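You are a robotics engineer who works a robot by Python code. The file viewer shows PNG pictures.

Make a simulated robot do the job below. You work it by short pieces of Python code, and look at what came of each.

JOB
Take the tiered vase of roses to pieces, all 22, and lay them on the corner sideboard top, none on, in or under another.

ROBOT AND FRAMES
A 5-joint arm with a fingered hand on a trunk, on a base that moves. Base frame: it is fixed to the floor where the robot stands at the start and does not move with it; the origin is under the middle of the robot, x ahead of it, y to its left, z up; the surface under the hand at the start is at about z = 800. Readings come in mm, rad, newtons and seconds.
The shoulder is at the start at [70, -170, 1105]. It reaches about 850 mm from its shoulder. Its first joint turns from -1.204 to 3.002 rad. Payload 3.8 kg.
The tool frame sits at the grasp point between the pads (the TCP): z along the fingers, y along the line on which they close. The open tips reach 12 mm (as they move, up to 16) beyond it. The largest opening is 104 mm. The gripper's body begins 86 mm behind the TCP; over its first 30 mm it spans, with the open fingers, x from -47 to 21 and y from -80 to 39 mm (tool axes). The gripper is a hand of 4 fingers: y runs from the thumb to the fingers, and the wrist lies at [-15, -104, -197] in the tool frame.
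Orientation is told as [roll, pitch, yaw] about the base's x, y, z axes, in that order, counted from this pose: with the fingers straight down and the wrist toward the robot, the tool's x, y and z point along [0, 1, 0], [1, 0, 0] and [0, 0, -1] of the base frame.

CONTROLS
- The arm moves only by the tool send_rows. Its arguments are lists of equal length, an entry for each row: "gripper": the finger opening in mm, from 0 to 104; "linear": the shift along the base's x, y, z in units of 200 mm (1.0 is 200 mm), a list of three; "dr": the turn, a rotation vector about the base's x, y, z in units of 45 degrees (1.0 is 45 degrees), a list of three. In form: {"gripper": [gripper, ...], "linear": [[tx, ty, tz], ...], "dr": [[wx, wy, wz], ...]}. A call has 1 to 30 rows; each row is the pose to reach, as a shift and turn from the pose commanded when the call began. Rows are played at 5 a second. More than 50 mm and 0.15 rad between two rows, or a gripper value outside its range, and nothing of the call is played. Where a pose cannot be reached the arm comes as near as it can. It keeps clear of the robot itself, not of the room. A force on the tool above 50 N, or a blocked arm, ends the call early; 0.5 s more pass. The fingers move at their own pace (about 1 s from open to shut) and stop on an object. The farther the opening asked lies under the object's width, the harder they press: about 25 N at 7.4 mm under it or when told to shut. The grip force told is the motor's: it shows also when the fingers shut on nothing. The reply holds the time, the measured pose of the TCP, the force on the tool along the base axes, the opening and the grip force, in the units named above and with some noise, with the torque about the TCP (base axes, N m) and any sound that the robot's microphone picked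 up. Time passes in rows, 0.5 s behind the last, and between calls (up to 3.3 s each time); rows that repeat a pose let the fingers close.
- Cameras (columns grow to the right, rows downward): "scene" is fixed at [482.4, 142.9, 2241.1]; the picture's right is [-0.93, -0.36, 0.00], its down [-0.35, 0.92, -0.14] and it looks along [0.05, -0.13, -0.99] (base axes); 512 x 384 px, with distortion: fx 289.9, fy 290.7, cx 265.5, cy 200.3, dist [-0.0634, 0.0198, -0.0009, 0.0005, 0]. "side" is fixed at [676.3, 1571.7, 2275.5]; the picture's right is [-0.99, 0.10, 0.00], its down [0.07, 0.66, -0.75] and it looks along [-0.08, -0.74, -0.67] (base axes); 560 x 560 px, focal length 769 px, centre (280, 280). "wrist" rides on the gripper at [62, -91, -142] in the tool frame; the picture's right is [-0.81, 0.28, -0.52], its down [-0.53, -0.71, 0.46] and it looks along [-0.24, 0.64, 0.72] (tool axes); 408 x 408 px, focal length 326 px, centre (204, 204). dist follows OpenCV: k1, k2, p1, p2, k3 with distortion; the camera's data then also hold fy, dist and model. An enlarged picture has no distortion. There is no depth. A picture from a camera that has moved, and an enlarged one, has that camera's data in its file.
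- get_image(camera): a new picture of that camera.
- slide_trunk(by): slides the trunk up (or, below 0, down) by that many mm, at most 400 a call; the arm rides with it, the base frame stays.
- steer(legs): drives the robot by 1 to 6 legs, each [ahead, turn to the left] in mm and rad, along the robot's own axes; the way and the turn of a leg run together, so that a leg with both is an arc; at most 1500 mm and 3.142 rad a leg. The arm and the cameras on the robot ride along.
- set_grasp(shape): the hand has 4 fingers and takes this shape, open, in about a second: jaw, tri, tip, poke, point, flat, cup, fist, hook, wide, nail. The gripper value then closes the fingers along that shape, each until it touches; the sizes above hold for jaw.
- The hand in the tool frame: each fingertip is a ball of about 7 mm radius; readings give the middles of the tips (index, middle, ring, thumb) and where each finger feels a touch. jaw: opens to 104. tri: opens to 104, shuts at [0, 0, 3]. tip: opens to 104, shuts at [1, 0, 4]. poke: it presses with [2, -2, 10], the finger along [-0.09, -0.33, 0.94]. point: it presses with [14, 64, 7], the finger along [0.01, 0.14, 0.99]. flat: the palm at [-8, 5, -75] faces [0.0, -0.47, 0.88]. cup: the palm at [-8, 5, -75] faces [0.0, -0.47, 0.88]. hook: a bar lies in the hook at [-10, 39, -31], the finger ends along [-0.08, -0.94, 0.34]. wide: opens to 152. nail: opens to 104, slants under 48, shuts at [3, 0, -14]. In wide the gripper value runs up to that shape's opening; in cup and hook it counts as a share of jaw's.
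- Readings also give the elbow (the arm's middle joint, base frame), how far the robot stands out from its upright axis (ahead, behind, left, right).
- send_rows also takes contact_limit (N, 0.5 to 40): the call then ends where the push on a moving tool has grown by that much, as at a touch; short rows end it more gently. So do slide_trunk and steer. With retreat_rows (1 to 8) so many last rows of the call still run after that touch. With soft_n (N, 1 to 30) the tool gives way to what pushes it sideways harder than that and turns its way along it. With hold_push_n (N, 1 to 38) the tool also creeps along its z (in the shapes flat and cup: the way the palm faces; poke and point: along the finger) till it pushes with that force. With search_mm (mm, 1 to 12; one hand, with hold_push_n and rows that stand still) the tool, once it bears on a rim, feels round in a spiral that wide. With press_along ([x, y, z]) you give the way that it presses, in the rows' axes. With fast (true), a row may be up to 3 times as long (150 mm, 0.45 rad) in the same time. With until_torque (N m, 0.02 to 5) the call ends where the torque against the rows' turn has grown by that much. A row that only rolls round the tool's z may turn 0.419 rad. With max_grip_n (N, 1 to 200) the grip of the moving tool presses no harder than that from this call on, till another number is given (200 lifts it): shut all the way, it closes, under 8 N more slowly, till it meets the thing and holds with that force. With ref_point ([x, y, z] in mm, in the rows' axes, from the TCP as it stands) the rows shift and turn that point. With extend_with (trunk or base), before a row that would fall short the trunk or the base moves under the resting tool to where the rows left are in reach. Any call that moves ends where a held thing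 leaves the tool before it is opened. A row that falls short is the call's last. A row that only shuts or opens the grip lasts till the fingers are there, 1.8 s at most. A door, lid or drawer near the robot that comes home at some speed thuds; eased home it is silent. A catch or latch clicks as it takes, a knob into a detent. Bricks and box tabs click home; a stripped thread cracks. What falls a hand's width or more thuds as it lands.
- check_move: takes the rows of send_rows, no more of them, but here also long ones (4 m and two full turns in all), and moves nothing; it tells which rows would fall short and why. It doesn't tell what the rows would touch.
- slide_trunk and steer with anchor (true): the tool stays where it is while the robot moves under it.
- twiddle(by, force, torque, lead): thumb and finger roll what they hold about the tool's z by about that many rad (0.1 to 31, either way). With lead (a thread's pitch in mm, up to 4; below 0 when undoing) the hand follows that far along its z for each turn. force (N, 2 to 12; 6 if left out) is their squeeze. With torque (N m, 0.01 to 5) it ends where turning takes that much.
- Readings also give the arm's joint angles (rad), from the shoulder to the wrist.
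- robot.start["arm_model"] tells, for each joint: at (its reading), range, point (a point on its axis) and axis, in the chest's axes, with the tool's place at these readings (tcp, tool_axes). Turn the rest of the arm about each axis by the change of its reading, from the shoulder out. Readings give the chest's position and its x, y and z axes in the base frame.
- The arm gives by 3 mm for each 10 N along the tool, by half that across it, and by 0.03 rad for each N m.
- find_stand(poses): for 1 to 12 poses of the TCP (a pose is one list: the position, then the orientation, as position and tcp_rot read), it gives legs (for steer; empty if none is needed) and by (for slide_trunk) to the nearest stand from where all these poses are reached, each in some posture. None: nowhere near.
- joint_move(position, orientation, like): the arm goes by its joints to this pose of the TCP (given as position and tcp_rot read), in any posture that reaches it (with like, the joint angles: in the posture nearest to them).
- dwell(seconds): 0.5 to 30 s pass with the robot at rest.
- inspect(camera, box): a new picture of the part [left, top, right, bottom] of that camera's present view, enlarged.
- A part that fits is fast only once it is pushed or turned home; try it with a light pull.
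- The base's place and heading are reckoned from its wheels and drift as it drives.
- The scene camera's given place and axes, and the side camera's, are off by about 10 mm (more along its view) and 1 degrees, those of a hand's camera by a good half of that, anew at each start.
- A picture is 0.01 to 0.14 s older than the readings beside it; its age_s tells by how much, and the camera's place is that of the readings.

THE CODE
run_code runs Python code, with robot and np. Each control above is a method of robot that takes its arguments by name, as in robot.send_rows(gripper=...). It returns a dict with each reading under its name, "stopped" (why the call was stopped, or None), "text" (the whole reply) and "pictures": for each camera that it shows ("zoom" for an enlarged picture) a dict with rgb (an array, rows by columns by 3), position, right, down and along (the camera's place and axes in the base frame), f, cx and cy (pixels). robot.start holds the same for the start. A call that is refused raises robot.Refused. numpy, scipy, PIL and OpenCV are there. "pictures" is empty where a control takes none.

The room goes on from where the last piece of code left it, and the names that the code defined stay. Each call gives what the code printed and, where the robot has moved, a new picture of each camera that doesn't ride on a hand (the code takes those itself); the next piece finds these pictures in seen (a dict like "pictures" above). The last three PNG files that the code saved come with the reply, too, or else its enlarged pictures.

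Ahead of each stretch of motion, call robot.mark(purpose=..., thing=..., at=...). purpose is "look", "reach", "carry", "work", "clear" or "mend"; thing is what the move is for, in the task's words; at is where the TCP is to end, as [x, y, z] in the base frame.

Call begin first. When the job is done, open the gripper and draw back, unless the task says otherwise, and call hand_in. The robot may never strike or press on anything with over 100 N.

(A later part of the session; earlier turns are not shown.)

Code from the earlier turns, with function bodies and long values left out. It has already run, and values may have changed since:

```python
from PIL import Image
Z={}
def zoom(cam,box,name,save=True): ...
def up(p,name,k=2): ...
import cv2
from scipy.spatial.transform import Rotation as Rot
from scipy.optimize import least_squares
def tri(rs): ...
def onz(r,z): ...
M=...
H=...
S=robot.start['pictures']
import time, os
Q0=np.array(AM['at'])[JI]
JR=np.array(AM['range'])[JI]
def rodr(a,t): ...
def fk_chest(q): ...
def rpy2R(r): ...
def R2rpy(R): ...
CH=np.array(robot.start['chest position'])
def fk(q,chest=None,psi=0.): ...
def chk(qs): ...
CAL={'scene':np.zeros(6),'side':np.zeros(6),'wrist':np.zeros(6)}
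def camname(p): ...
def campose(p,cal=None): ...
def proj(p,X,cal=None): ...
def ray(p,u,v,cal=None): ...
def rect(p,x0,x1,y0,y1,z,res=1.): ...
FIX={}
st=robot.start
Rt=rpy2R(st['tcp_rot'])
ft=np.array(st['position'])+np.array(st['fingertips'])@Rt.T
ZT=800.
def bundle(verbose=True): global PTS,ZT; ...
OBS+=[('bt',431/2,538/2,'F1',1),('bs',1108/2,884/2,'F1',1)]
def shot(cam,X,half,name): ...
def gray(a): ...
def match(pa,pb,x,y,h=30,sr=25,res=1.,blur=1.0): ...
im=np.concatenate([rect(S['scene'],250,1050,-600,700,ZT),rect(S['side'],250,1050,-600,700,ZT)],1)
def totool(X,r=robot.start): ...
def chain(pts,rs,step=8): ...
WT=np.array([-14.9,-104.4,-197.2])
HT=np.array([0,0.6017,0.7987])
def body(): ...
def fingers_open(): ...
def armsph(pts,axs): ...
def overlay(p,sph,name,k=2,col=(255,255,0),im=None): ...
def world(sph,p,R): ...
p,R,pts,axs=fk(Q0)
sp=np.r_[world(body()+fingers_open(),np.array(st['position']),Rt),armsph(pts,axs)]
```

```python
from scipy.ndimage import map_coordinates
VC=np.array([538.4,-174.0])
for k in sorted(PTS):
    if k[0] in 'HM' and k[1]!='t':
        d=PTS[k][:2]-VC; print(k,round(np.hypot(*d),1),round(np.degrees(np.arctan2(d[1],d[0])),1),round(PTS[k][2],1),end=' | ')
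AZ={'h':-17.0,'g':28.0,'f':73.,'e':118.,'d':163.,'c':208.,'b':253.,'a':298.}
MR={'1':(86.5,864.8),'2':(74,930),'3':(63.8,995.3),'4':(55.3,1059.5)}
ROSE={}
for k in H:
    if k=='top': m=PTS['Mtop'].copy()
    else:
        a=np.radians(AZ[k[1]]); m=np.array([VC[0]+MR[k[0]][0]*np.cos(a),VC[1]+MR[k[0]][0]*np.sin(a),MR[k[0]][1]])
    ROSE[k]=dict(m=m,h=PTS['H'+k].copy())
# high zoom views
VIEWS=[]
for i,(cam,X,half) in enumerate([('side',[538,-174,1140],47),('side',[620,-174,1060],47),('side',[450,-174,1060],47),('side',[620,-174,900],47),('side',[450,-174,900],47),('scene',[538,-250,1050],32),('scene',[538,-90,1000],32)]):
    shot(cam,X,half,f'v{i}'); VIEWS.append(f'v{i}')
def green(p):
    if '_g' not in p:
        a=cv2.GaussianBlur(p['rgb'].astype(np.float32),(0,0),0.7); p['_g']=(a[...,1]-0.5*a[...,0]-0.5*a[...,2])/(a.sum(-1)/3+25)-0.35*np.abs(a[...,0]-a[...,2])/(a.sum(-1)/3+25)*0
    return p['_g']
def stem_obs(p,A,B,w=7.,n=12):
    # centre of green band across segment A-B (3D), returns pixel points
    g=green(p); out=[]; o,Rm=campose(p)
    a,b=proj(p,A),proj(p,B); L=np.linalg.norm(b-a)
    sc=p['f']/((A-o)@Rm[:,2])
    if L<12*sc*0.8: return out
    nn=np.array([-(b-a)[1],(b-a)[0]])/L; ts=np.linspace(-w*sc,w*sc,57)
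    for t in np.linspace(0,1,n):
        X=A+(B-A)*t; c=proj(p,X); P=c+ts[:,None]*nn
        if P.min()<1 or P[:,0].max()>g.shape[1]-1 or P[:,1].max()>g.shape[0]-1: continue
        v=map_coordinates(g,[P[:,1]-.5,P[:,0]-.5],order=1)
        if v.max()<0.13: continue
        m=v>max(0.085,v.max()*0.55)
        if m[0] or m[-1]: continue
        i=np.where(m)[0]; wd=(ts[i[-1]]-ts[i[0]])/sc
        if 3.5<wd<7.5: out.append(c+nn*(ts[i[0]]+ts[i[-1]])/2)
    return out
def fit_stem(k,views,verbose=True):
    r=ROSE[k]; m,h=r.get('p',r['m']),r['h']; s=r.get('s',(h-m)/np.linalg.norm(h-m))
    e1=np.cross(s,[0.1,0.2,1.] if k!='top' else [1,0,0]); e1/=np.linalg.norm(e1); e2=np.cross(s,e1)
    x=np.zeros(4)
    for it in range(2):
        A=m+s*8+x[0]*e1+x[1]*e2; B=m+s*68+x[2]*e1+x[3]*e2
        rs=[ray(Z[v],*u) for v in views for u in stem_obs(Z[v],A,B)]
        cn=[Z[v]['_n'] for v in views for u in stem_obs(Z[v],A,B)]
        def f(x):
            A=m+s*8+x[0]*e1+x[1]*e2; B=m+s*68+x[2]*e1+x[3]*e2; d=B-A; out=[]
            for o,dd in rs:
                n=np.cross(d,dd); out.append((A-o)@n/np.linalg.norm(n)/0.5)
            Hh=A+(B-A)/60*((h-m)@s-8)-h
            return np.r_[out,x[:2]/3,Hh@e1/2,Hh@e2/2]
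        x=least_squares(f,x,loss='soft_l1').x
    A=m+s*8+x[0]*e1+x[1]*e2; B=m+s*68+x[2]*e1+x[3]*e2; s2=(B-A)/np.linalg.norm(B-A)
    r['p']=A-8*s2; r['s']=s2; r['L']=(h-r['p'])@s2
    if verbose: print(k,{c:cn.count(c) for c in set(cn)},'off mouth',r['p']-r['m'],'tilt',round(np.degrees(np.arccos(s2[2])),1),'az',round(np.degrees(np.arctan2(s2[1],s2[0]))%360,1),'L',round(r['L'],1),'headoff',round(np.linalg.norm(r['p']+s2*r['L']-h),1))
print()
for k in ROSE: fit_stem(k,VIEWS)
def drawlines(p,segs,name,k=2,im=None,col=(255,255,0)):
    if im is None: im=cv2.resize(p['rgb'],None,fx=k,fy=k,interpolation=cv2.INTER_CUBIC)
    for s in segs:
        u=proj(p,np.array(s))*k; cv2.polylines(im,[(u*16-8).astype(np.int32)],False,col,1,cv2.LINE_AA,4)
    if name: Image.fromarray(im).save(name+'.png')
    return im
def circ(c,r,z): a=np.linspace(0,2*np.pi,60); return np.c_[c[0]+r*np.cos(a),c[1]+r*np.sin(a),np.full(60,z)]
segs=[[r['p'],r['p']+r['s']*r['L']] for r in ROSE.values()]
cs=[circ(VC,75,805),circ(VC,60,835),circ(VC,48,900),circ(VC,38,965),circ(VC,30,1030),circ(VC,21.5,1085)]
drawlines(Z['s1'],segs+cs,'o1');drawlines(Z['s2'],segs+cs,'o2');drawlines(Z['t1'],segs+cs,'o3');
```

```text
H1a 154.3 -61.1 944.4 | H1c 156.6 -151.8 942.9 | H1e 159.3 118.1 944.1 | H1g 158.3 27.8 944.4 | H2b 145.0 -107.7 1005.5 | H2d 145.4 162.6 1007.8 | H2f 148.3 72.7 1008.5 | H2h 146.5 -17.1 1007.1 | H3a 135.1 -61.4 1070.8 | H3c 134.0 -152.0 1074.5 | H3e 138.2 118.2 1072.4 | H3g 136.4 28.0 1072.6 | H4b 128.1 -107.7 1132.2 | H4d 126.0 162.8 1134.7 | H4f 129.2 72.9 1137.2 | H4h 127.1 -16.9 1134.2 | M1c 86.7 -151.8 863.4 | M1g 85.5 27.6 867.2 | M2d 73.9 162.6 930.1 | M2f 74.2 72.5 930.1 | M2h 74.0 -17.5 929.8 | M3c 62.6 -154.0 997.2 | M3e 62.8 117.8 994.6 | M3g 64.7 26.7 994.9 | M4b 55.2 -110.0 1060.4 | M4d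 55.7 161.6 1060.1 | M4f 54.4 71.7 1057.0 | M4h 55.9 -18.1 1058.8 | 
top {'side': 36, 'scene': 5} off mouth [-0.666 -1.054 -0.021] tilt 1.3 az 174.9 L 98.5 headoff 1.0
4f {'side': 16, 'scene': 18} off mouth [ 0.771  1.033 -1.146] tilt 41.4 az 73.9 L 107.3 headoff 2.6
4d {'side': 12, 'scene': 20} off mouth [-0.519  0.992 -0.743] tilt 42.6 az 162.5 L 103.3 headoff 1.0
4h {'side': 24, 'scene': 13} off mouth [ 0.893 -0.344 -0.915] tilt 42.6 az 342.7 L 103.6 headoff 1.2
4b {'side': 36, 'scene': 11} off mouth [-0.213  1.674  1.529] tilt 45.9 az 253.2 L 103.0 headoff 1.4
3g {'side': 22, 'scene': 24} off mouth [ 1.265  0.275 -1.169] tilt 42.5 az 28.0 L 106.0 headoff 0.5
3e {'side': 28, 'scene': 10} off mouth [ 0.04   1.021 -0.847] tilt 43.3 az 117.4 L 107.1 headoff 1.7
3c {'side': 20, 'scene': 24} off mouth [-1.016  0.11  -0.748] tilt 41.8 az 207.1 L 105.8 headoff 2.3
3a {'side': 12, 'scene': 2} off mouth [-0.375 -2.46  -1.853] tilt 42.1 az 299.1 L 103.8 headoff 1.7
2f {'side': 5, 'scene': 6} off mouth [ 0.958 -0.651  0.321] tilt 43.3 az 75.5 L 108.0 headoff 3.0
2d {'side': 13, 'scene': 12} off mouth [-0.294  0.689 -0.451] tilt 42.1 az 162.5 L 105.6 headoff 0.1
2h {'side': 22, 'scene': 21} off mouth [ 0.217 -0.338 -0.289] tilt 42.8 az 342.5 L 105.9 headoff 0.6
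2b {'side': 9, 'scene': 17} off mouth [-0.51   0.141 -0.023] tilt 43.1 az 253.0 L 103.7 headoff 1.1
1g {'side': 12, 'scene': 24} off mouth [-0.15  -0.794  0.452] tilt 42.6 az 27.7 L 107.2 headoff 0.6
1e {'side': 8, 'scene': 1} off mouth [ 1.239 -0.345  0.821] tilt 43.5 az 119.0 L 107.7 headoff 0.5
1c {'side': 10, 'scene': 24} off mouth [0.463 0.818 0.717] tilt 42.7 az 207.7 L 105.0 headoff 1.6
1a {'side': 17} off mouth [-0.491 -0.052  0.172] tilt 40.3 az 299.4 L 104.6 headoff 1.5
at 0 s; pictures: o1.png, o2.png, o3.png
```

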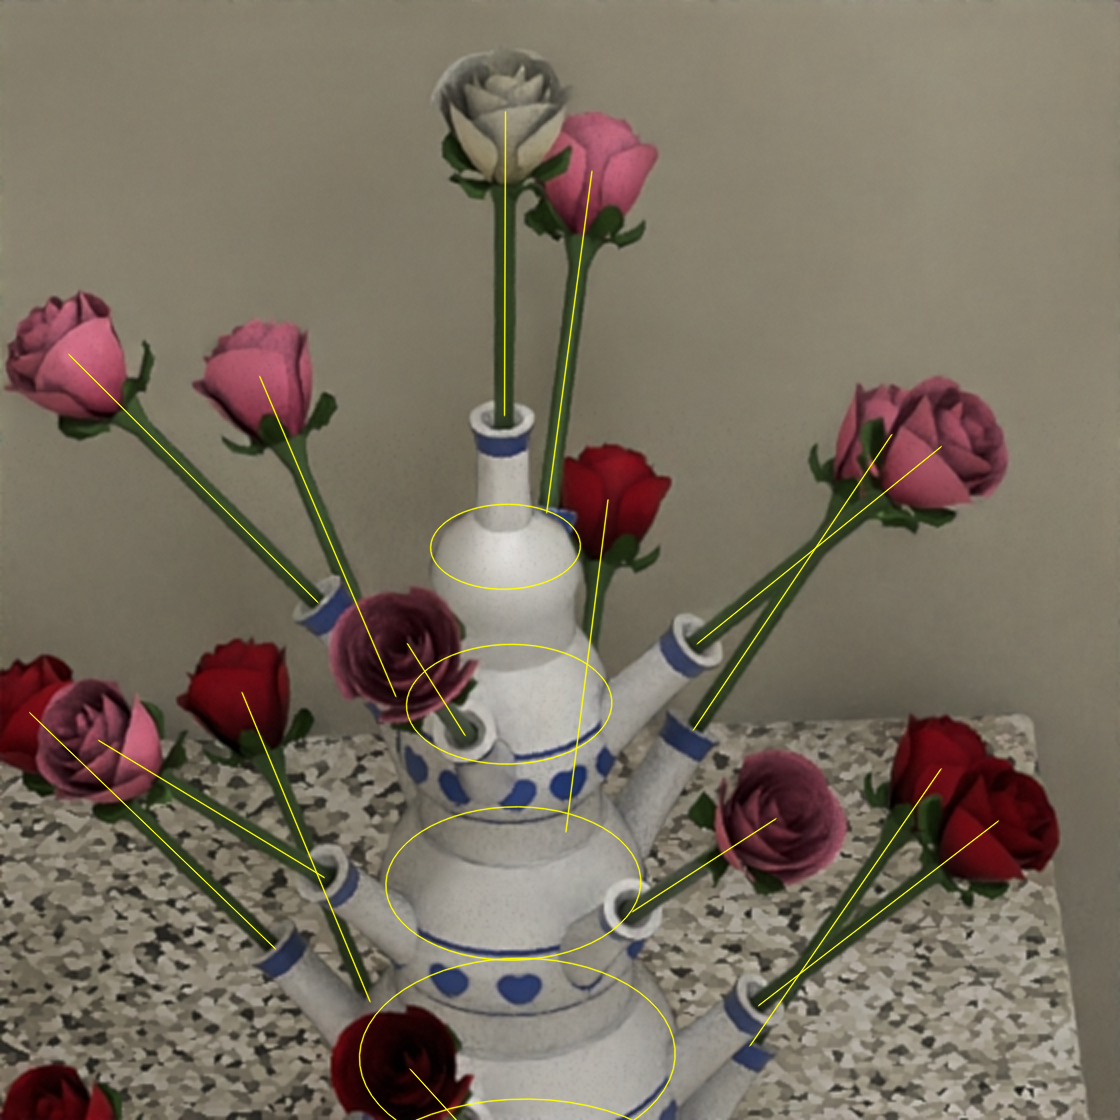

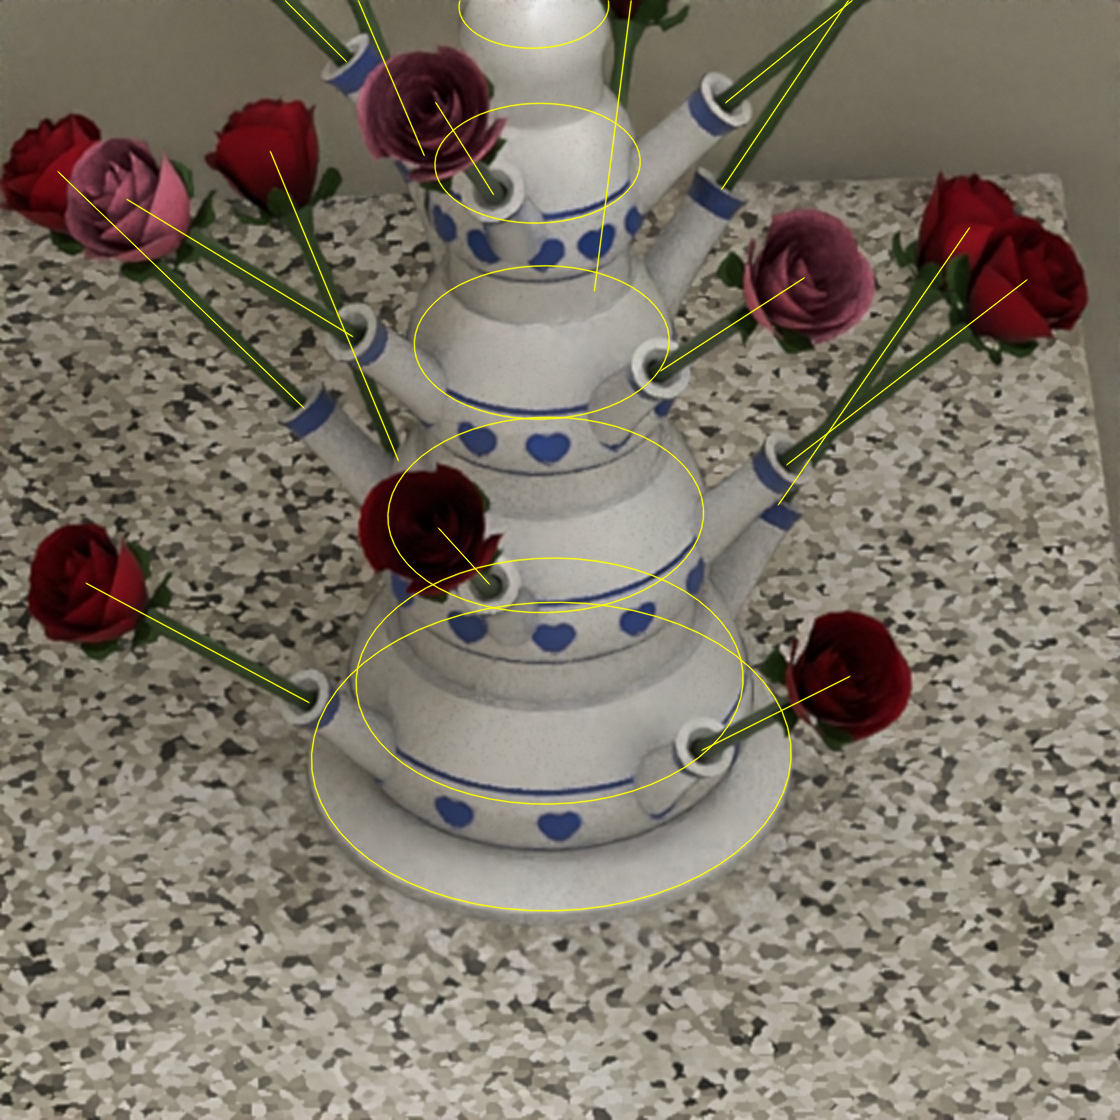

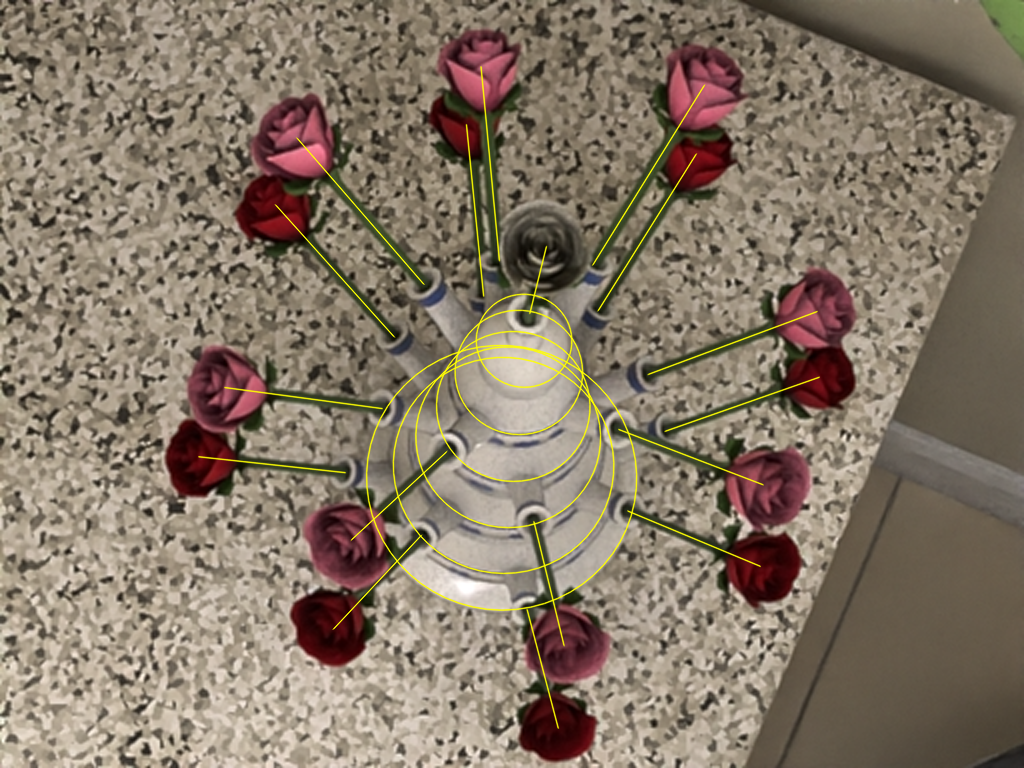

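```python
SH=np.array([69.9,-169.4,0.1]); EU,EV=339.5,29.6; L2=285.04; E0=0.104
def Rzm(a): c,s=np.cos(a),np.sin(a); return np.array([[c,-s,0],[s,c,0],[0,0,1.]])
KT=np.cross(HT,[1.,0,0])   # h x xtool in tool axes
BT=np.array([[1.,0,0],KT,HT])  # rows: tool coords of (x,k,h)
def FK(q,B):
    q=np.asarray(q,float); a,b,e,w,r=[q[...,i] for i in range(5)]
    u=np.stack([np.cos(b)*np.sin(a),-np.sin(b),-np.cos(b)*np.cos(a)],-1); v=np.stack([np.cos(a),0*a,np.sin(a)],-1); m=np.cross(v,u)
    N=lambda t:t[...,None]
    E=SH+EU*u+EV*v; W=E+L2*(N(np.cos(e-E0))*u+N(np.sin(e-E0))*v)
    h=N(np.cos(e+w))*u+N(np.sin(e+w))*v; x=N(np.cos(r))*m+N(np.sin(r))*np.cross(h,m); k=np.cross(h,x)
    R=np.stack([x,k,h],-1)@BT; p=W-R@WT
    Rz=Rzm(B[3]); c=np.asarray(B[:3],float)
    if q.shape[-1]>5: c=c+np.stack([0*a,0*a,q[...,5]-B[2]],-1)
    return p@Rz.T+c,Rz@R,E@Rz.T+c,W@Rz.T+c,m@Rz.T,SH@Rz.T+c
def IK(p,R,B):
    Rz=Rzm(B[3]); p=(p-np.asarray(B[:3]))@Rz; R=Rz.T@R
    d=p+R@WT-SH; D2=(d*d).sum(-1); L1=np.hypot(EU,EV)
    c=(D2-L1**2-L2**2)/(2*L1*L2); ok=np.abs(c)<1
    e=np.arccos(np.clip(c,-1,1))+np.arctan2(EV,EU)+E0
    wu=EU+L2*np.cos(e-E0); wv=EV+L2*np.sin(e-E0); sb=-d[...,1]/wu; ok&=np.abs(sb)<1; b=np.arcsin(np.clip(sb,-1,1))
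    a=np.arctan2(d[...,0],-d[...,2])-np.arctan2(wv,wu*np.cos(b))
    u=np.stack([np.cos(b)*np.sin(a),-np.sin(b),-np.cos(b)*np.cos(a)],-1); v=np.stack([np.cos(a),0*a,np.sin(a)],-1); m=np.cross(v,u)
    h=R@HT; x=R[...,:,0]; w=(np.arctan2((h*v).sum(-1),(h*u).sum(-1))-e+np.pi)%(2*np.pi)-np.pi
    r=np.arctan2((x*np.cross(h,m)).sum(-1),(x*m).sum(-1))
    return np.stack([a,b,e,w,r],-1),(h*m).sum(-1),ok
B0=np.array([*CH,0.])
qq=Q0+np.array([-1,.3,.8,.5,1.]); print(FK(qq,B0)[0],fk(qq)[0],np.abs(FK(qq,B0)[1]-fk(qq)[1]).max(),IK(*FK(qq,B0)[:2],B0),qq)
LO=JR[:,0]+np.array([.1,.05,.33,.06,.1]); HI=JR[:,1]-np.array([.1,1.3,.1,.06,.1])
# regular rose model
AZ={k:v-0.3 for k,v in AZ.items()}
for k,r in ROSE.items():
    r['fit']=(r['p'].copy(),r['s'].copy())
    if k=='top': r['L']=99;continue
    a=np.radians(AZ[k[1]]); t=np.radians(42.6); er=np.array([np.cos(a),np.sin(a),0])
    r['s']=er*np.sin(t)+[0,0,np.cos(t)]; r['p']=np.r_[VC,MR[k[0]][1]-0.4]+er*(MR[k[0]][0]+0.4); r['L']=105
def rose_sph(hc,s,back):
    return np.array([[*hc,22],[*(hc-s*17),18]]+chain([hc-s*25,hc-s*back],[4,3.5],8))
TZ={'1':835,'2':900,'3':965,'4':1030}; TR={'1':62,'2':49,'3':39,'4':30}
def tier_sph(t,c=None,dz=0,rot=0):
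    c=VC if c is None else c
    if t=='5': return np.array([[*c,1078+dz,23],[*c,1062+dz,21]]+chain([(*c,1100+dz),(*c,1126+dz)],[9,10],8))
    o=[]; R_=TR[t]; z=TZ[t]+dz
    if R_>35:
        for a in np.linspace(0,2*np.pi,13)[:-1]: o.append([c[0]+(R_-28)*np.cos(a),c[1]+(R_-28)*np.sin(a),z,29])
        for a in np.linspace(0,2*np.pi,9)[:-1]: o.append([c[0]+(R_-27)*np.cos(a),c[1]+(R_-27)*np.sin(a),z+22,17])
    o.append([*c,z,31]);o.append([*c,z+15,22])
    for k,r in ROSE.items():
        if k[0]==t:
            a=np.radians(AZ[k[1]])+rot; er=np.array([np.cos(a),np.sin(a),0]); m=np.r_[c,MR[t][1]+dz]+er*MR[t][0]; s=er*0.66+[0,0,0.75]
            o+=chain([m-s*4,m-s*36],[10,10],8)
    if t=='1':
        for a in np.linspace(0,2*np.pi,37)[:-1]: o.append([c[0]+67*np.cos(a),c[1]+67*np.sin(a),802,9])
    return np.array(o)
def body():
    o=[]
    for x in(7,-12,-31): o+=chain([(x,-45,-122),(x,32,-80)],[19,16],22)
    o+=chain([WT,WT+HT*66],[40,40],22)
    o+=[[65,-98,-155,22],[38,-90,-155,14]]
    return o
def fingers(w):
    y=w/2+7;f=w/104
    o=chain([(10,32,-78),(9,24+24*f,-33),(6,y,3)],[10,9,7],9)+chain([(-12,40,-76),(-12,38+26*f,-34),(-11,y,3)],[10,9,7],9)+chain([(-32,36,-76),(-30,26+28*f,-36),(-28,y,0)],[10,9,7],9)
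    o+=chain([(8,-25,-92),(6,-26-6*f,-72),(4,-25-19*f,-45),(0,-y,2)],[13,17,11,7],9); return o
def hand(w): return np.array(body()+fingers(w),float)
TC=np.array([[338,-472],[910,-507],[980,620],[405,652]],float)
def nrm(v): v=np.asarray(v,float); return v/np.linalg.norm(v,axis=-1,keepdims=True)
eX=nrm(TC[1]-TC[0]+TC[2]-TC[3]); eY=np.array([-eX[1],eX[0]])
TA=np.linspace(0,1,8)[1:];TB=np.linspace(0,1,9)[1:]; RA=55-7*TA; RB=np.array([52,60,60,52,45,41,39,38.])
def robot_sph(q,B,HS):
    p,R,E,W,m,Sx=FK(q,B); n=p.shape[0]
    Sx=np.broadcast_to(Sx,E.shape)
    C=np.concatenate([p[:,None]+np.einsum('nij,kj->nki',R,HS[:,:3]),Sx[:,None]+(E-Sx)[:,None]*TA[None,:,None],E[:,None]+(W-E)[:,None]*TB[None,:,None],(W+22*m)[:,None],(W-22*m)[:,None],(E+22*m)[:,None],(E-22*m)[:,None]],1)
    return C,np.r_[HS[:,3],RA,RB,38,38,46,46]
def sdist(C,r,O):
    sh=C.shape[:-1]; Cf=C.reshape(-1,3)
    d=np.sqrt(np.maximum((Cf*Cf).sum(1)[:,None]-2*Cf@O[:,:3].T+(O[:,:3]**2).sum(1),0))-O[:,3]
    return d.min(1).reshape(sh)-r
def room(C,r):
    a=(C[...,:2]-TC[0])@eX; b=(C[...,:2]-TC[0])@eY
    dz=C[...,2]-ZT; tab=np.where(a>0,dz,np.hypot(a,np.maximum(dz,0)))-r
    return tab,np.minimum(b+4,578-a)-r
def clear(q,B,HS,O):
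    C,r=robot_sph(q,B,HS); t,w=room(C,r)
    return np.minimum(sdist(C,r,O).min(1),np.minimum(t.min(1),w.min(1)-10))
CHI=np.linspace(0,2*np.pi,73)
def poses_for(G,s,B,alphas,sigs=(1,-1),tcp=np.array([-1.,0,2.5])):
    # stem through G, direction s (to the head) = sig*cos(al) x - sin(al) z in tool axes
    e1=nrm(np.cross(s,[0.13,0.21,1.] if abs(s[2])<.95 else [1,0,0])); e2=np.cross(s,e1); out=[]
    AL,SG=[a.ravel() for a in np.meshgrid(alphas,sigs)]
    def mk(al,sg,ch):
        st_=np.stack([sg*np.cos(al),0*al,-np.sin(al)],-1); yt=np.array([0,1.,0]); wt=np.cross(st_,yt)
        yw=np.cos(ch)[...,None]*e1+np.sin(ch)[...,None]*e2; ww=np.cross(s,yw)
        R=s[:,None]*st_[...,None,:]+yw[...,:,None]*yt+ww[...,:,None]*wt[...,None,:]
        return G-R@tcp,R
    al=AL[:,None]+0*CHI; sg=SG[:,None]+0*CHI; ch=CHI+0*al
    q,res,ok=IK(*mk(al,sg,ch),B)
    i,j=np.where((res[:,:-1]*res[:,1:]<0)&ok[:,:-1]&ok[:,1:])
    c=CHI[j]+(CHI[1])*res[i,j]/(res[i,j]-res[i,j+1])
    p,R=mk(AL[i],SG[i],c); q,res,ok=IK(p,R,B); ok&=(q>LO).all(1)&(q<HI).all(1)
    return q[ok],AL[i][ok],SG[i][ok]
def obstacles(roses,tiers,skip=None):
    o=[tier_sph(t) for t in tiers]
    for k in roses:
        r=ROSE[k]; hc=r['p']+r['s']*r['L']; sp=rose_sph(hc,r['s'],r['L'])
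        o.append(sp[:2] if k==skip else sp)
    return np.concatenate(o)
def stand(x,y,psi,z): return np.array([x,y,z,psi])
HS30=hand(26)
def survey(x,y,psi,keys,zs=(950,1050,1150,1250,1350,1450)):
    for k in keys:
        lv=5 if k=='top' else int(k[0]); r=ROSE[k]
        O=obstacles([j for j in ROSE if j==k or (j!='top' and int(j[0])<=lv)],[str(i) for i in range(1,lv+1)],k); line=[]
        for z in zs:
            B=stand(x,y,psi,z); best=None
            for g in(48,):
                q,al,sg=poses_for(r['p']+r['s']*g,r['s'],B,np.radians(np.arange(-50,51,5.)))
                if len(q)==0: continue
                c=clear(q,B,HS30,O); m=c>5
                if m.any():
                    i=np.where(m)[0][np.argmin(np.abs(al[m]))]; best=f"{np.degrees(al[i]):4.0f}{'+' if sg[i]>0 else '-'}(r{q[i,4]:4.1f})"
            line.append(best or '      .     ')
        print(k.ljust(3),' '.join(line))
for psi in(0,0.5,0.9):
    print('psi',psi); survey(0,0,psi,list(ROSE))
```

```text
[ 713.088 -539.032 1062.177] [ 713.166 -538.99  1062.209] 0.0001268397899668594 (array([ 1.216,  0.587,  1.031, -1.302,  0.713]), np.float64(1.1102230246251565e-16), np.True_) [ 1.216  0.587  1.031 -1.302  0.713]
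psi 0
top       .            .            .            .         0+(r 1.8)    0+(r 1.8)
4f        .            .            .            .        15+(r 0.6)   15+(r 0.6)
4d        .            .            .            .        40+(r 1.0)   40+(r 0.9)
4h        .            .            .            .         0+(r 1.8)    0+(r 1.8)
4b        .            .            .            .        30+(r 2.6)   25+(r 2.5)
3g        .            .            .         0+(r 1.2)    0+(r 1.2)    0+(r 1.2)
3e        .            .            .            .        35+(r 0.1)   30+(r 0.4)
3c        .            .            .            .        20+(r 1.9)   25+(r 1.8)
3a        .            .            .            .        25+(r 2.2)   30+(r 2.1)
2f        .            .            .        10+(r 0.6)   10+(r 0.6)   15+(r 0.6)
2d        .            .            .        35+(r 1.0)   35+(r 1.0)   35+(r 1.0)
2h        .            .            .         0+(r 1.8)    0+(r 1.8)    0+(r 1.8)
2b        .            .            .         5+(r 2.6)    0+(r 2.6)   10+(r 2.4)
1g        .       -30-(r-2.4)    0+(r 1.2)    0+(r 1.2)    0+(r 1.2)    0+(r 1.2)
1e        .            .        45+(r-0.3)    5+(r 0.7)    0+(r 0.8)   15+(r 0.6)
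1c        .            .            .        25+(r 1.8)   25+(r 1.8)   15+(r-2.1)
1a        .            .       -20+(r 2.9)   10+(r 2.4)   10+(r 2.3)   10+(r 2.3)
psi 0.5
top       .            .            .            .       -10+(r 2.8)       .     
4f        .            .            .            .        35+(r 1.2)    5+(r 2.1)
4d        .            .            .            .            .            .     
4h        .            .            .            .        -5+(r 2.7)    0+(r 2.8)
4b        .            .            .            .            .            .     
3g        .            .            .            .         0+(r 2.3)    0+(r 2.2)
3e        .            .            .            .            .        35+(r 1.2)
3c        .            .            .            .            .            .     
3a        .            .            .            .            .            .     
2f        .            .            .        10+(r 1.9)    0+(r 1.9)    0+(r 1.6)
2d        .            .            .            .            .        25+(r 1.1)
2h        .            .            .         0+(r 2.6)    0+(r 2.8)    0+(r 2.7)
2b        .            .            .            .            .        15+(r-2.6)
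1g        .            .            .         0+(r 2.2)    0+(r 2.1)    0+(r 2.0)
1e        .            .            .            .        15+(r 1.3)   -5+(r 1.2)
1c        .            .            .            .        50+(r-2.4)  -10+(r-1.8)
1a        .            .            .            .            .        15+(r 2.9)
psi 0.9
top       .            .            .            .            .        10+(r 2.3)
4f        .            .            .            .            .        40+(r 2.3)
4d        .            .            .            .            .            .     
4h        .            .            .            .            .            .     
4b        .            .            .            .            .            .     
3g        .            .            .            .            .        15+(r 2.8)
3e        .            .            .            .            .       -15+(r 2.2)
3c        .            .            .            .            .        40+(r-1.8)
3a        .            .            .            .            .       -10+(r-1.9)
2f        .            .            .            .       -15+(r 2.8)    0+(r 2.5)
2d        .            .            .            .            .            .     
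2h        .            .            .            .       -15+(r-2.6)    0+(r-2.8)
2b        .            .            .            .            .       -15+(r-1.9)
1g        .            .            .            .        15+(r 2.7)    0+(r 2.7)
1e        .            .            .            .        -5+(r 2.1)    5+(r 1.6)
1c        .            .            .            .        35+(r-1.8)   15+(r-1.7)
1a        .            .            .            .        -5+(r-2.0)    0+(r-2.5)
at 0 s; pictures: none, as the robot has not moved
```

```python
ALS=np.radians(np.arange(-50,51,5.))
def best_alpha(k,left,B,cache):
    lv=5 if k=='top' else int(k[0]); r=ROSE[k]
    O=obstacles([j for j in ROSE if j==k or (j!='top' and (int(j[0])<lv or j in left))],[str(i) for i in range(1,lv+1)],k)
    key=(k,B[2])
    if key not in cache: cache[key]=poses_for(r['p']+r['s']*48,r['s'],B,ALS)
    q,al,sg=cache[key]
    if len(q)==0: return 99
    m=clear(q,B,HS30,O)>5
    return np.degrees(np.abs(al[m]).min()) if m.any() else 99
def eval_stand(x,y,psi,zs=(1270,1370,1470)):
    cache={};out={}
    for lv in ['top','4','3','2','1']:
        left=[k for k in ROSE if k.startswith(lv)]
        while left:
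            a={k:min(best_alpha(k,left,stand(x,y,psi,z),cache) for z in zs) for k in left}
            k=min(a,key=a.get); out[k]=a[k]; left.remove(k)
    return out
t=time.time()
for x,y,psi in [(0,0,0),(-100,0,0),(0,0,.25),(-100,0,.25),(0,0,.5),(-100,0,.5),(0,150,0),(-100,150,0),(0,300,0),(-100,300,0),(0,150,.25),(-100,150,.25),(0,300,-.25),(0,450,-.25),(0,450,-.5),(0,450,0)]:
    o=eval_stand(x,y,psi); print((x,y,psi),' '.join(f'{k}:{v:.0f}' for k,v in o.items() if v>10))
print(time.time()-t)
for a in [(130,180),(85,310),(150,455),(300,503),(267,120),(415,175)]: print(onz(ray(Z['bt'],a[0]/2,a[1]/2),240))
```

```text
(0, 0, 0) 4f:15 4b:25 4d:40 3c:20 3e:25 3a:25 2d:15 1c:20
(-100, 0, 0) 4f:15 4b:15 4d:40 3e:25 3c:25 3a:30 2d:35 1c:25
(0, 0, 0.25) top:40 4f:15 4b:30 4d:99 3a:15 3c:40 2b:15 2d:30
(-100, 0, 0.25) 4f:20 4d:35 4b:35 3a:15 3c:25 2b:15 2d:30 1c:30
(0, 0, 0.5) top:99 4b:99 3e:20 3c:50 3a:99 2b:15 2d:20
(-100, 0, 0.5) top:20 4d:15 4b:99 3e:20 3c:40 2b:20 1c:15
(0, 150, 0) 4f:25 4b:25 4d:30 3c:15 2f:15 2d:15 1c:25
(-100, 150, 0) 4f:25 4d:35 4b:40 3c:15 3e:25 2f:15 2d:35 1c:25
(0, 300, 0) 4f:15 4b:20 4d:30 3c:15 2f:15 2b:15 2d:25 1c:20
(-100, 300, 0) 4f:15 4b:30 4d:35 3e:20 3c:25 2b:25 2d:35 1c:35
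(0, 150, 0.25) top:99 4f:20 4d:20 4b:30 3c:40 2d:25 2b:35
(-100, 150, 0.25) top:15 4f:20 4d:20 4b:30 3c:30 2f:15 2b:15 2d:25 1c:20
(0, 300, -0.25) top:15 4b:35 4d:40 3e:30 3c:30 2b:25 2d:35 1c:20
(0, 450, -0.25) top:20 4b:30 4d:40 3g:15 3e:30 3c:30 2b:20 2d:35 1c:30 1a:99
(0, 450, -0.5) top:20 4d:20 4b:99 3c:25 3e:35 2f:15 2d:15 2h:99 2b:99 1e:15 1c:20 1g:99 1a:99
(0, 450, 0) 4f:20 4d:40 3c:35 2d:35 1c:20 1a:99
9.917991638183594
[258.234 -97.961 240.   ]
[257.984  94.577 240.   ]
[109.229 249.833 240.   ]
[-104.221  240.134  240.   ]
[ 103.891 -244.918  240.   ]
[-116.449 -242.541  240.   ]
at 0 s; pictures: none, as the robot has not moved
```

```python
TCPG=np.array([-1.,0,2.5])
AZS=np.linspace(0,2*np.pi,73)
def place_poses(G,B,al,sg,tilts,inc=np.radians(5.)):
    st_=np.array([sg*np.cos(al),0,-np.sin(al)]); yt=np.array([0,1.,0]); wt=np.cross(st_,yt)
    def mk(az,ti):
        s=np.stack([np.cos(az)*np.cos(inc),np.sin(az)*np.cos(inc),np.sin(inc)+0*az],-1)
        y0=sg*np.stack([np.sin(az),-np.cos(az),0*az],-1); upv=np.cross(y0,s)*sg
        yw=np.cos(ti)[...,None]*y0-np.sin(ti)[...,None]*upv; ww=np.cross(s,yw)
        R=s[...,:,None]*st_+yw[...,:,None]*yt+ww[...,:,None]*wt
        return G-R@TCPG,R
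    ti=np.asarray(tilts)[:,None]+0*AZS; az=AZS+0*ti
    q,res,ok=IK(*mk(az,ti),B)
    i,j=np.where((res[:,:-1]*res[:,1:]<0)&ok[:,:-1]&ok[:,1:])
    a=AZS[j]+AZS[1]*res[i,j]/(res[i,j]-res[i,j+1]); T=np.asarray(tilts)[i]
    q,res,ok=IK(*mk(a,T),B); ok&=(q>LO).all(1)&(q<HI).all(1)
    return q[ok],a[ok],T[ok]
def pmap(B,al,O,tl=20):
    rows=[]
    for x in range(880,399,-40):
        line=''
        for y in range(560,-441,-40):
            q,a,T=place_poses(np.array([x,y,ZT+15.]),B,np.radians(al),1,np.radians(np.arange(-tl,tl+1,5.)))
            s='   .'
            if len(q):
                C,r=robot_sph(q,B,HS30); t,w=room(C,r); m=(sdist(C,r,O).min(1)>10)&(t.min(1)>-6)&(w.min(1)>15)
                if m.any(): i=np.where(m)[0][np.argmin(np.abs(T[m]))]; s=f'{np.degrees(a[i]):4.0f}'
            line+=s
        rows.append(f'{x} '+line)
    print('    '+''.join(f'{y:4d}' for y in range(560,-441,-40))); print('\n'.join(rows))
Oall=obstacles(list(ROSE),'12345')
for z,al in[(1470,0),(1470,30),(1370,0),(1270,0),(1270,25)]:
    print(z,al); pmap(stand(0,320,0,z),al,Oall)
```

```text
1470 0
     560 520 480 440 400 360 320 280 240 200 160 120  80  40   0 -40 -80-120-160-200-240-280-320-360-400-440
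880    .   .   .   .   .   .   .   .   .   .   .   .   .   .   .   .   .   .   .   .   .   .   .   .   .   .
840    .   .   .   .   .   .   .   .   .   .   .   .   .   .   .   .   .   .   .   .   .   .   .   .   .   .
800    .   .   .   .   .   .   .   .   .   .   .   .   .   .   .   .   .   .   .   .   .   .   .   .   .   .
760    .   .   .   .   .   .   .   .   .   .   .   .   .   .   .   .   .   .   .   .   .   .   .   .   .   .
720    .   .   .   .   .   .   .   .   .   .   .   .   .   .   .   .   .   .   .   .   .   .   .   .   .   .
680    .   .   .   .   .   .   .   .   .   .   .   .   .   .   .   .   .   .   .   .   .   .   .   .   .   .
640    .   .   .   .   .   .   .   .   .   .   .   .   .   .   .   .   .   .   .   .   .   .   .   .   .   .
600    .   .   .   .   .   .   .   .  92  88  82  77  75   .   .   .   .   .   .   .   .   .   .   .   .   .
560    .   .   .   .   . 105 102  97  92  87  82  77  72  67   .   .   .   .   .   .   .   .   .   .   .   .
520    .   .   .   . 113 108 103  97  92  87  82  77  72  67   .   .   .   .   .   .   .   .   .   .   .   .
480    .   .   .   . 114 108 103  98  92  87  82  77  72  71   .   .   .   .   .   .   .   .   .   .   .   .
440    .   .   .   . 128 108 103  97  92  87  82  77  72  67  78   .  51  60   .   .   .   .   .   .   .   .
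400    .   .   .   .   . 108 102  97  92  87  82  77  73  68  62  57  51  45  38   .   .   .   .   .   .   .
1470 30
     560 520 480 440 400 360 320 280 240 200 160 120  80  40   0 -40 -80-120-160-200-240-280-320-360-400-440
880    .   .   .   .   .   .   .   .   .   .   .   .   .   .   .   .   .   .   .   .   .   .   .   .   .   .
840    .   .   .   .   .   .   .   .   .   .   .   .   .   .   .   .   .   .   .   .   .   .   .   .   .   .
800    .   .   .   .   .   .   .   .   .   .   .   .   .   .   .   .   .   .   .   .   .   .   .   .   .   .
760    .   .   .   .   .   .   .   .   .   .   .   .   .   .   .   .   .   .   .   .   .   .   .   .   .   .
720    .   .   .   .   .   .   .   .   .   .   .   .   .   .   .   .   .   .   .   .   .   .   .   .   .   .
680    .   .   .   .   .   .   .   .   .   .   .   .   .   .   .   .   .   .   .   .   .   .   .   .   .   .
640    .   .   .   .   .   .   .   .   .   .   .   .   .   .   .   .   .   .   .   .   .   .   .   .   .   .
600    .   .   .   .   .   .   .   . 127 126 121 117 113   .   .   .   .   .   .   .   .   .   .   .   .   .
560    .   .   .   .   . 142 138 134 130 126 121 117 113 109 106   .   .   .   .   .   .   .   .   .   .   .
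520    .   .   .   . 137 143 138 134 130 126 121 117 113 109 107   .   .   .   .   .   .   .   .   .   .   .
480    .   .   .   .   . 142 138 134 129 125 121 117 113 109 105   .   .   .   .   .   .   .   .   .   .   .
440    .   .   .   .   .   . 137 133 129 125 121 117 114 110 106   . 104  99   .   .   .   .   .   .   .   .
400    .   .   .   . 290 292 136 132 128 125 121 118 114 110 106 102  98  93  88  91   .   .   .   .   .   .
1370 0
     560 520 480 440 400 360 320 280 240 200 160 120  80  40   0 -40 -80-120-160-200-240-280-320-360-400-440
880    .   .   .   .   .   .   .   .   .   .   .   .   .   .   .   .   .   .   .   .   .   .   .   .   .   .
840    .   .   .   .   .   .   .   .   .   .   .   .   .   .   .   .   .   .   .   .   .   .   .   .   .   .
800    .   .   .   .   .   .   .   .   .   .   .   .   .   .   .   .   .   .   .   .   .   .   .   .   .   .
760    .   .   .   .   .   .   .   .   .   .   .   .   .   .   .   .   .   .   .   .   .   .   .   .   .   .
720    .   .   .   .   .   .   .   .   .   .   .   .   .   .   .   .   .   .   .   .   .   .   .   .   .   .
680    .   .   .   .   .   . 100  97  92  87  82  77  73  70  71   .   .   .   .   .   .   .   .   .   .   .
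640    .   .   . 111 110 107 103  98  93  87  82  77  72  66  68   .   .   .   .   .   .   .   .   .   .   .
600    .   .   .   . 115 110 104  99  93  88  82  76  71  65  60   .   .   .   .   .   .   .   .   .   .   .
560    .   .   .   . 117 111 105  99  94  88  82  76  70  65   .   .   .   .   .   .   .   .   .   .   .   .
520    .   .   .   .   . 113 106 100  94  88  82  76  70  64   .   .   .   .   .   .   .   .   .   .   .   .
480    .   .   .   .   . 119 107 100  94  88  82  76  70  64   .   .   .   .   .   .   .   .   .   .   .   .
440    .   .   .   .   .   . 107 100  94  88  82  76  70  64  79   .  42  56   .   .   .   .   .   .   .   .
400    .   .   .   .   .   . 112 100  94  88  82  76  70  64  58  50  42  33  40   .   .   .  41  45   .   .
1270 0
     560 520 480 440 400 360 320 280 240 200 160 120  80  40   0 -40 -80-120-160-200-240-280-320-360-400-440
880    .   .   .   .   .   .   .   .   .   .   .   .   .   .   .   .   .   .   .   .   .   .   .   .   .   .
840    .   .   .   .   .   .   .   .   .   .   .   .   .   .   .   .   .   .   .   .   .   .   .   .   .   .
800    .   .   .   .   .   .   .   .   .   .   .   .   .   .   .   .   .   .   .   .   .   .   .   .   .   .
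760    .   .   .   .   .   . 100  96  92  88  84  81  77  74   .   .   .   .   .   .   .   .   .   .   .   .
720    .   .   .   . 108 105 101  97  92  87  82  77  72  67   .   .   .   .   .   .   .   .   .   .   .   .
680    .   .   .   . 113 109 104  99  93  88  82  76  71  65  69   .   .   .   .   .   .   .   .   .   .   .
640    .   .   .   . 117 111 106 100  94  88  82  76  70  64  62   .   .   .   .   .   .   .   .   .   .   .
600    .   .   .   . 130 114 108 101  95  88  82  75  69  62  56   .   .   .   .   .   .   .   .   .   .   .
560    .   .   .   .   . 116 110 103  96  89  82  75  68  61  39   .   .   .   .   .   .   .   .   .   .   .
520    .   .   .   .   .   . 111 104  96  89  82  74  67  60   .   .   .   .   .   .   .   .   .   .   .   .
480    .   .   .   .   .   . 113 105  97  89  82  74  66  58   .   .   .   .   .   .   .   .   .   .   .   .
440    .   .   .   .   .   . 142 106  97  89  82  74  66  58  78   .  41  44   .   .   .   .   .   .   .   .
400    .   .   .   .   .   .   . 106  97  89  82  74  66  57  48  37  24  28  36   .   .   .  64  45   .   .
1270 25
     560 520 480 440 400 360 320 280 240 200 160 120  80  40   0 -40 -80-120-160-200-240-280-320-360-400-440
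880    .   .   .   .   .   .   .   .   .   .   .   .   .   .   .   .   .   .   .   .   .   .   .   .   .   .
840    .   .   .   .   .   .   .   .   .   .   .   .   .   .   .   .   .   .   .   .   .   .   .   .   .   .
800    .   .   .   .   .   .   .   .   .   .   .   .   .   .   .   .   .   .   .   .   .   .   .   .   .   .
760    .   .   .   .   .   . 124 122 120 118 114 110 105 102   .   .   .   .   .   .   .   .   .   .   .   .
720    .   .   .   . 136 138 135 130 126 121 116 112 107 102  97   .   .   .   .   .   .   .   .   .   .   .
680    .   .   .   . 146 141 137 132 127 122 117 111 106 101  96   .   .   .   .   .   .   .   .   .   .   .
640    .   .   .   .   . 144 139 133 128 122 117 111 106 100  95   .   .   .   .   .   .   .   .   .   .   .
600    .   .   .   .   .   . 140 135 129 123 117 111 105  99  93  88   .   .   .   .   .   .   .   .   .   .
560    .   .   .   .   .   . 142 136 129 123 117 111 105  98  92  84   .   .   .   .   .   .   .   .   .   .
520    .   .   .   .   . 298   . 137 130 124 117 111 104  98  90   .   .   .   .   .   .   .   .   .   .   .
480    .   .   .   .   .   .   . 137 131 124 117 111 104  97  85   .   .   .   .   .   .   .   .   .   .   .
440    .   .   .   .   .   .   . 184 131 124 117 111 104  97  90   . 103  91   .   .   .   .   .   .   .   .
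400    .   .   .   .   .   .   .   . 130 124 117 111 104  97  90  81  72  60  61 113   .   .  96  83  65   .
at 0 s; pictures: none, as the robot has not moved
```

```python
t=time.time()
for x,y,psi in [(30,300,0.1),(30,300,0.2),(30,300,0.3),(30,360,0),(30,360,0.1),(30,360,0.2),(30,420,0),(30,420,0.1),(30,420,0.2),(30,240,0.2),(30,240,0.3),(-30,240,0.3),(-30,300,0.2),(-30,300,0.3),(-30,240,0.4),(-30,180,0.4),(-30,180,0.5),(-30,300,0.45)]:
    o=eval_stand(x,y,psi,zs=(1170,1270,1370,1470)); print((x,y,psi),' '.join(f'{k}:{v:.0f}' for k,v in o.items() if v>10))
print(time.time()-t)
survey(20,340,0.15,list(ROSE),zs=(1170,1220,1270,1320,1370,1420,1470))
```

```text
(30, 300, 0.1) top:15 4d:20 4b:45 3c:15 2f:15 2d:25 2b:40
(30, 300, 0.2) top:40 4d:15 4b:40 3c:35 2d:20
(30, 300, 0.3) top:20 4d:25 3c:35 2d:15
(30, 360, 0) 4f:20 4b:20 4d:30 3c:20 2f:15 2b:15 2d:25 1c:15
(30, 360, 0.1) top:15 4b:20 4f:25 4d:30 3c:35 2f:15 2b:20 2d:30
(30, 360, 0.2) top:15 4d:25 3c:35 2d:25
(30, 420, 0) 4f:20 4d:35 3c:25 2f:15 2d:35
(30, 420, 0.1) 4f:25 4d:35 3c:15 2f:15 2d:35
(30, 420, 0.2) top:25 4d:35 2f:15 2d:35
(30, 240, 0.2) top:99 4f:20 4d:25 4b:35 3c:35 2f:15 2d:25 2b:30
(30, 240, 0.3) top:99 4f:15 4d:20 4b:50 3c:40
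(-30, 240, 0.3) top:20 4b:40 3c:40 2f:15 2d:15
(-30, 300, 0.2) top:15 4f:25 4d:25 4b:25 3c:15 2f:15 2d:25 1c:15
(-30, 300, 0.3) top:15 4d:20 2d:35
(-30, 240, 0.4) top:20 4b:99 3e:20 3c:35
(-30, 180, 0.4) top:40 4d:15 4b:99 3e:20 3c:35 2d:20
(-30, 180, 0.5) top:99 4f:15 4b:99 3c:35
(-30, 300, 0.45) top:99 4d:35 3e:20 3c:35 2d:35
11.754908561706543
top       .            .            .        25+(r 2.8)   30+(r 2.8)   35+(r 2.8)   15+(r 2.5)
4f    40+(r 1.6)   45+(r 1.5)   45+(r 1.6)   45+(r 1.7)   45+(r 1.6)   40+(r 1.7)   25+(r 1.9)
4d        .            .            .            .        25+(r 1.7)   30+(r 1.6)   35+(r 1.5)
4h    -5+(r 2.0)    0+(r 2.0)    0+(r 2.1)    0+(r 2.2)    0+(r 2.3)    0+(r 2.3)    0+(r 2.3)
4b        .            .            .            .            .            .        25+(r 2.8)
3g    20+(r 1.6)   20+(r 1.6)   20+(r 1.7)   20+(r 1.7)  -10+(r 2.4)   -5+(r 2.2)    0+(r 2.0)
3e        .            .            .            .       -15+(r 1.9)    0+(r 1.7)    5+(r 1.6)
3c        .            .        35-(r-0.3)       .            .        35+(r-2.3)   10+(r-2.6)
3a    45+(r 1.5)    0+(r 2.5)    0+(r 2.6)    0+(r 2.7)    0+(r 2.7)    0+(r 2.8)    0+(r 2.8)
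2f    40+(r 1.7)   40+(r 1.7)   35+(r 1.8)   30+(r 1.8)   15+(r 1.8)   15+(r 1.6)   15+(r 1.5)
2d        .            .        25+(r 1.7)   30+(r 1.6)   35+(r 1.5)   40+(r-2.3)   35+(r-2.2)
2h    20+(r 1.7)    0+(r 2.2)    0+(r 2.3)    0+(r 2.3)    0+(r 2.3)    0+(r 2.2)    0+(r 2.2)
2b        .            .       -10+(r-2.7)   -5+(r-2.8)    0+(r-2.8)       .            .     
1g    10+(r 1.9)   10+(r 1.9)   10+(r 1.8)    5+(r 1.9)    0+(r 1.9)    0+(r 1.7)    5+(r 1.6)
1e        .       -20+(r 2.0)   -5+(r 1.8)    0+(r 1.6)    5+(r 1.5)   15+(r 1.3)   30+(r 1.1)
1c     5+(r-2.1)   10+(r-2.2)   15+(r-2.3)    5+(r-2.5)   10+(r-2.6)   15+(r-2.5)   20+(r-2.6)
1a     0+(r 2.6)    0+(r 2.7)    0+(r 2.7)    0+(r 2.7)    0+(r 2.7)    0+(r 2.6)       .
at 0 s; pictures: none, as the robot has not moved
```

```python
robot.mark(purpose='reach',thing='top rose',at=[538,-174,1178])
r=robot.set_grasp(shape='tri'); print(r['text'])
p=zoom('side',[195,0,300,105],'hs2',False); up(p,'hs2')
p=zoom('scene',[245,40,335,108],'ht2',False); up(p,'ht2')
r2=robot.get_image(camera='wrist'); Z['w1']=r2['pictures']['wrist']; up(Z['w1'],'w1',2)
RT=r
r=robot.slide_trunk(by=360); print(r['text']); LAST=r
```

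```text
time: 0.9
position: [611.6, -331.3, 1318.5]
tcp_rot: [0.0, 0.001, 0.0]
force: [-0.1, 0.1, -0.5]
torque: [0.01, -0.02, -0.02]
gripper_width: 102.0
gripper_force: 0.0
shape: tri
fingertips: [[7.6, 58.1, 3.6], [-9.6, 59.1, 3.7], [-25.1, -6.4, -50.5], [-0.5, -59.1, 2.2]]
joint angles: [2.217, 0.286, 0.0, 0.232, 0.0, -1.801, -0.286]
elbow: [315.0, -264.0, 1326.2]
trunk travel left (down, up): [-557.0, 383.0]
robot x, y, heading: [-3.0, 2.5, -0.0]
stands out: [688.0, 272.0, 309.0, 391.0]
chest position: [1.0, -0.4, 1105.2]
chest axes: [[1.0, 0.0, 0.0], [0.0, 1.0, 0.0002], [0.0, -0.0002, 1.0]]
time: 5.4
position: [611.7, -331.8, 1677.9]
tcp_rot: [-0.001, -0.004, 0.002]
force: [0.1, -0.2, -0.1]
torque: [-0.04, 0.03, 0.03]
gripper_width: 102.0
gripper_force: 0.1
shape: tri
fingertips: [[7.6, 58.1, 3.6], [-9.6, 59.1, 3.7], [-24.4, -6.7, -55.3], [0.0, -61.0, 2.1]]
joint angles: [2.22, 0.288, 0.0, 0.227, 0.0, -1.798, -0.288]
elbow: [311.1, -262.9, 1683.1]
trunk travel left (down, up): [-917.0, 23.0]
robot x, y, heading: [-3.0, 2.5, -0.0]
stands out: [688.0, 272.0, 309.0, 392.0]
chest position: [-0.2, -0.6, 1462.7]
chest axes: [[1.0, 0.0, 0.0], [0.0, 1.0, 0.0003], [0.0, -0.0003, 1.0]]
at 5 s; pictures: scene, side, hs2.png, ht2.png, w1.png
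```

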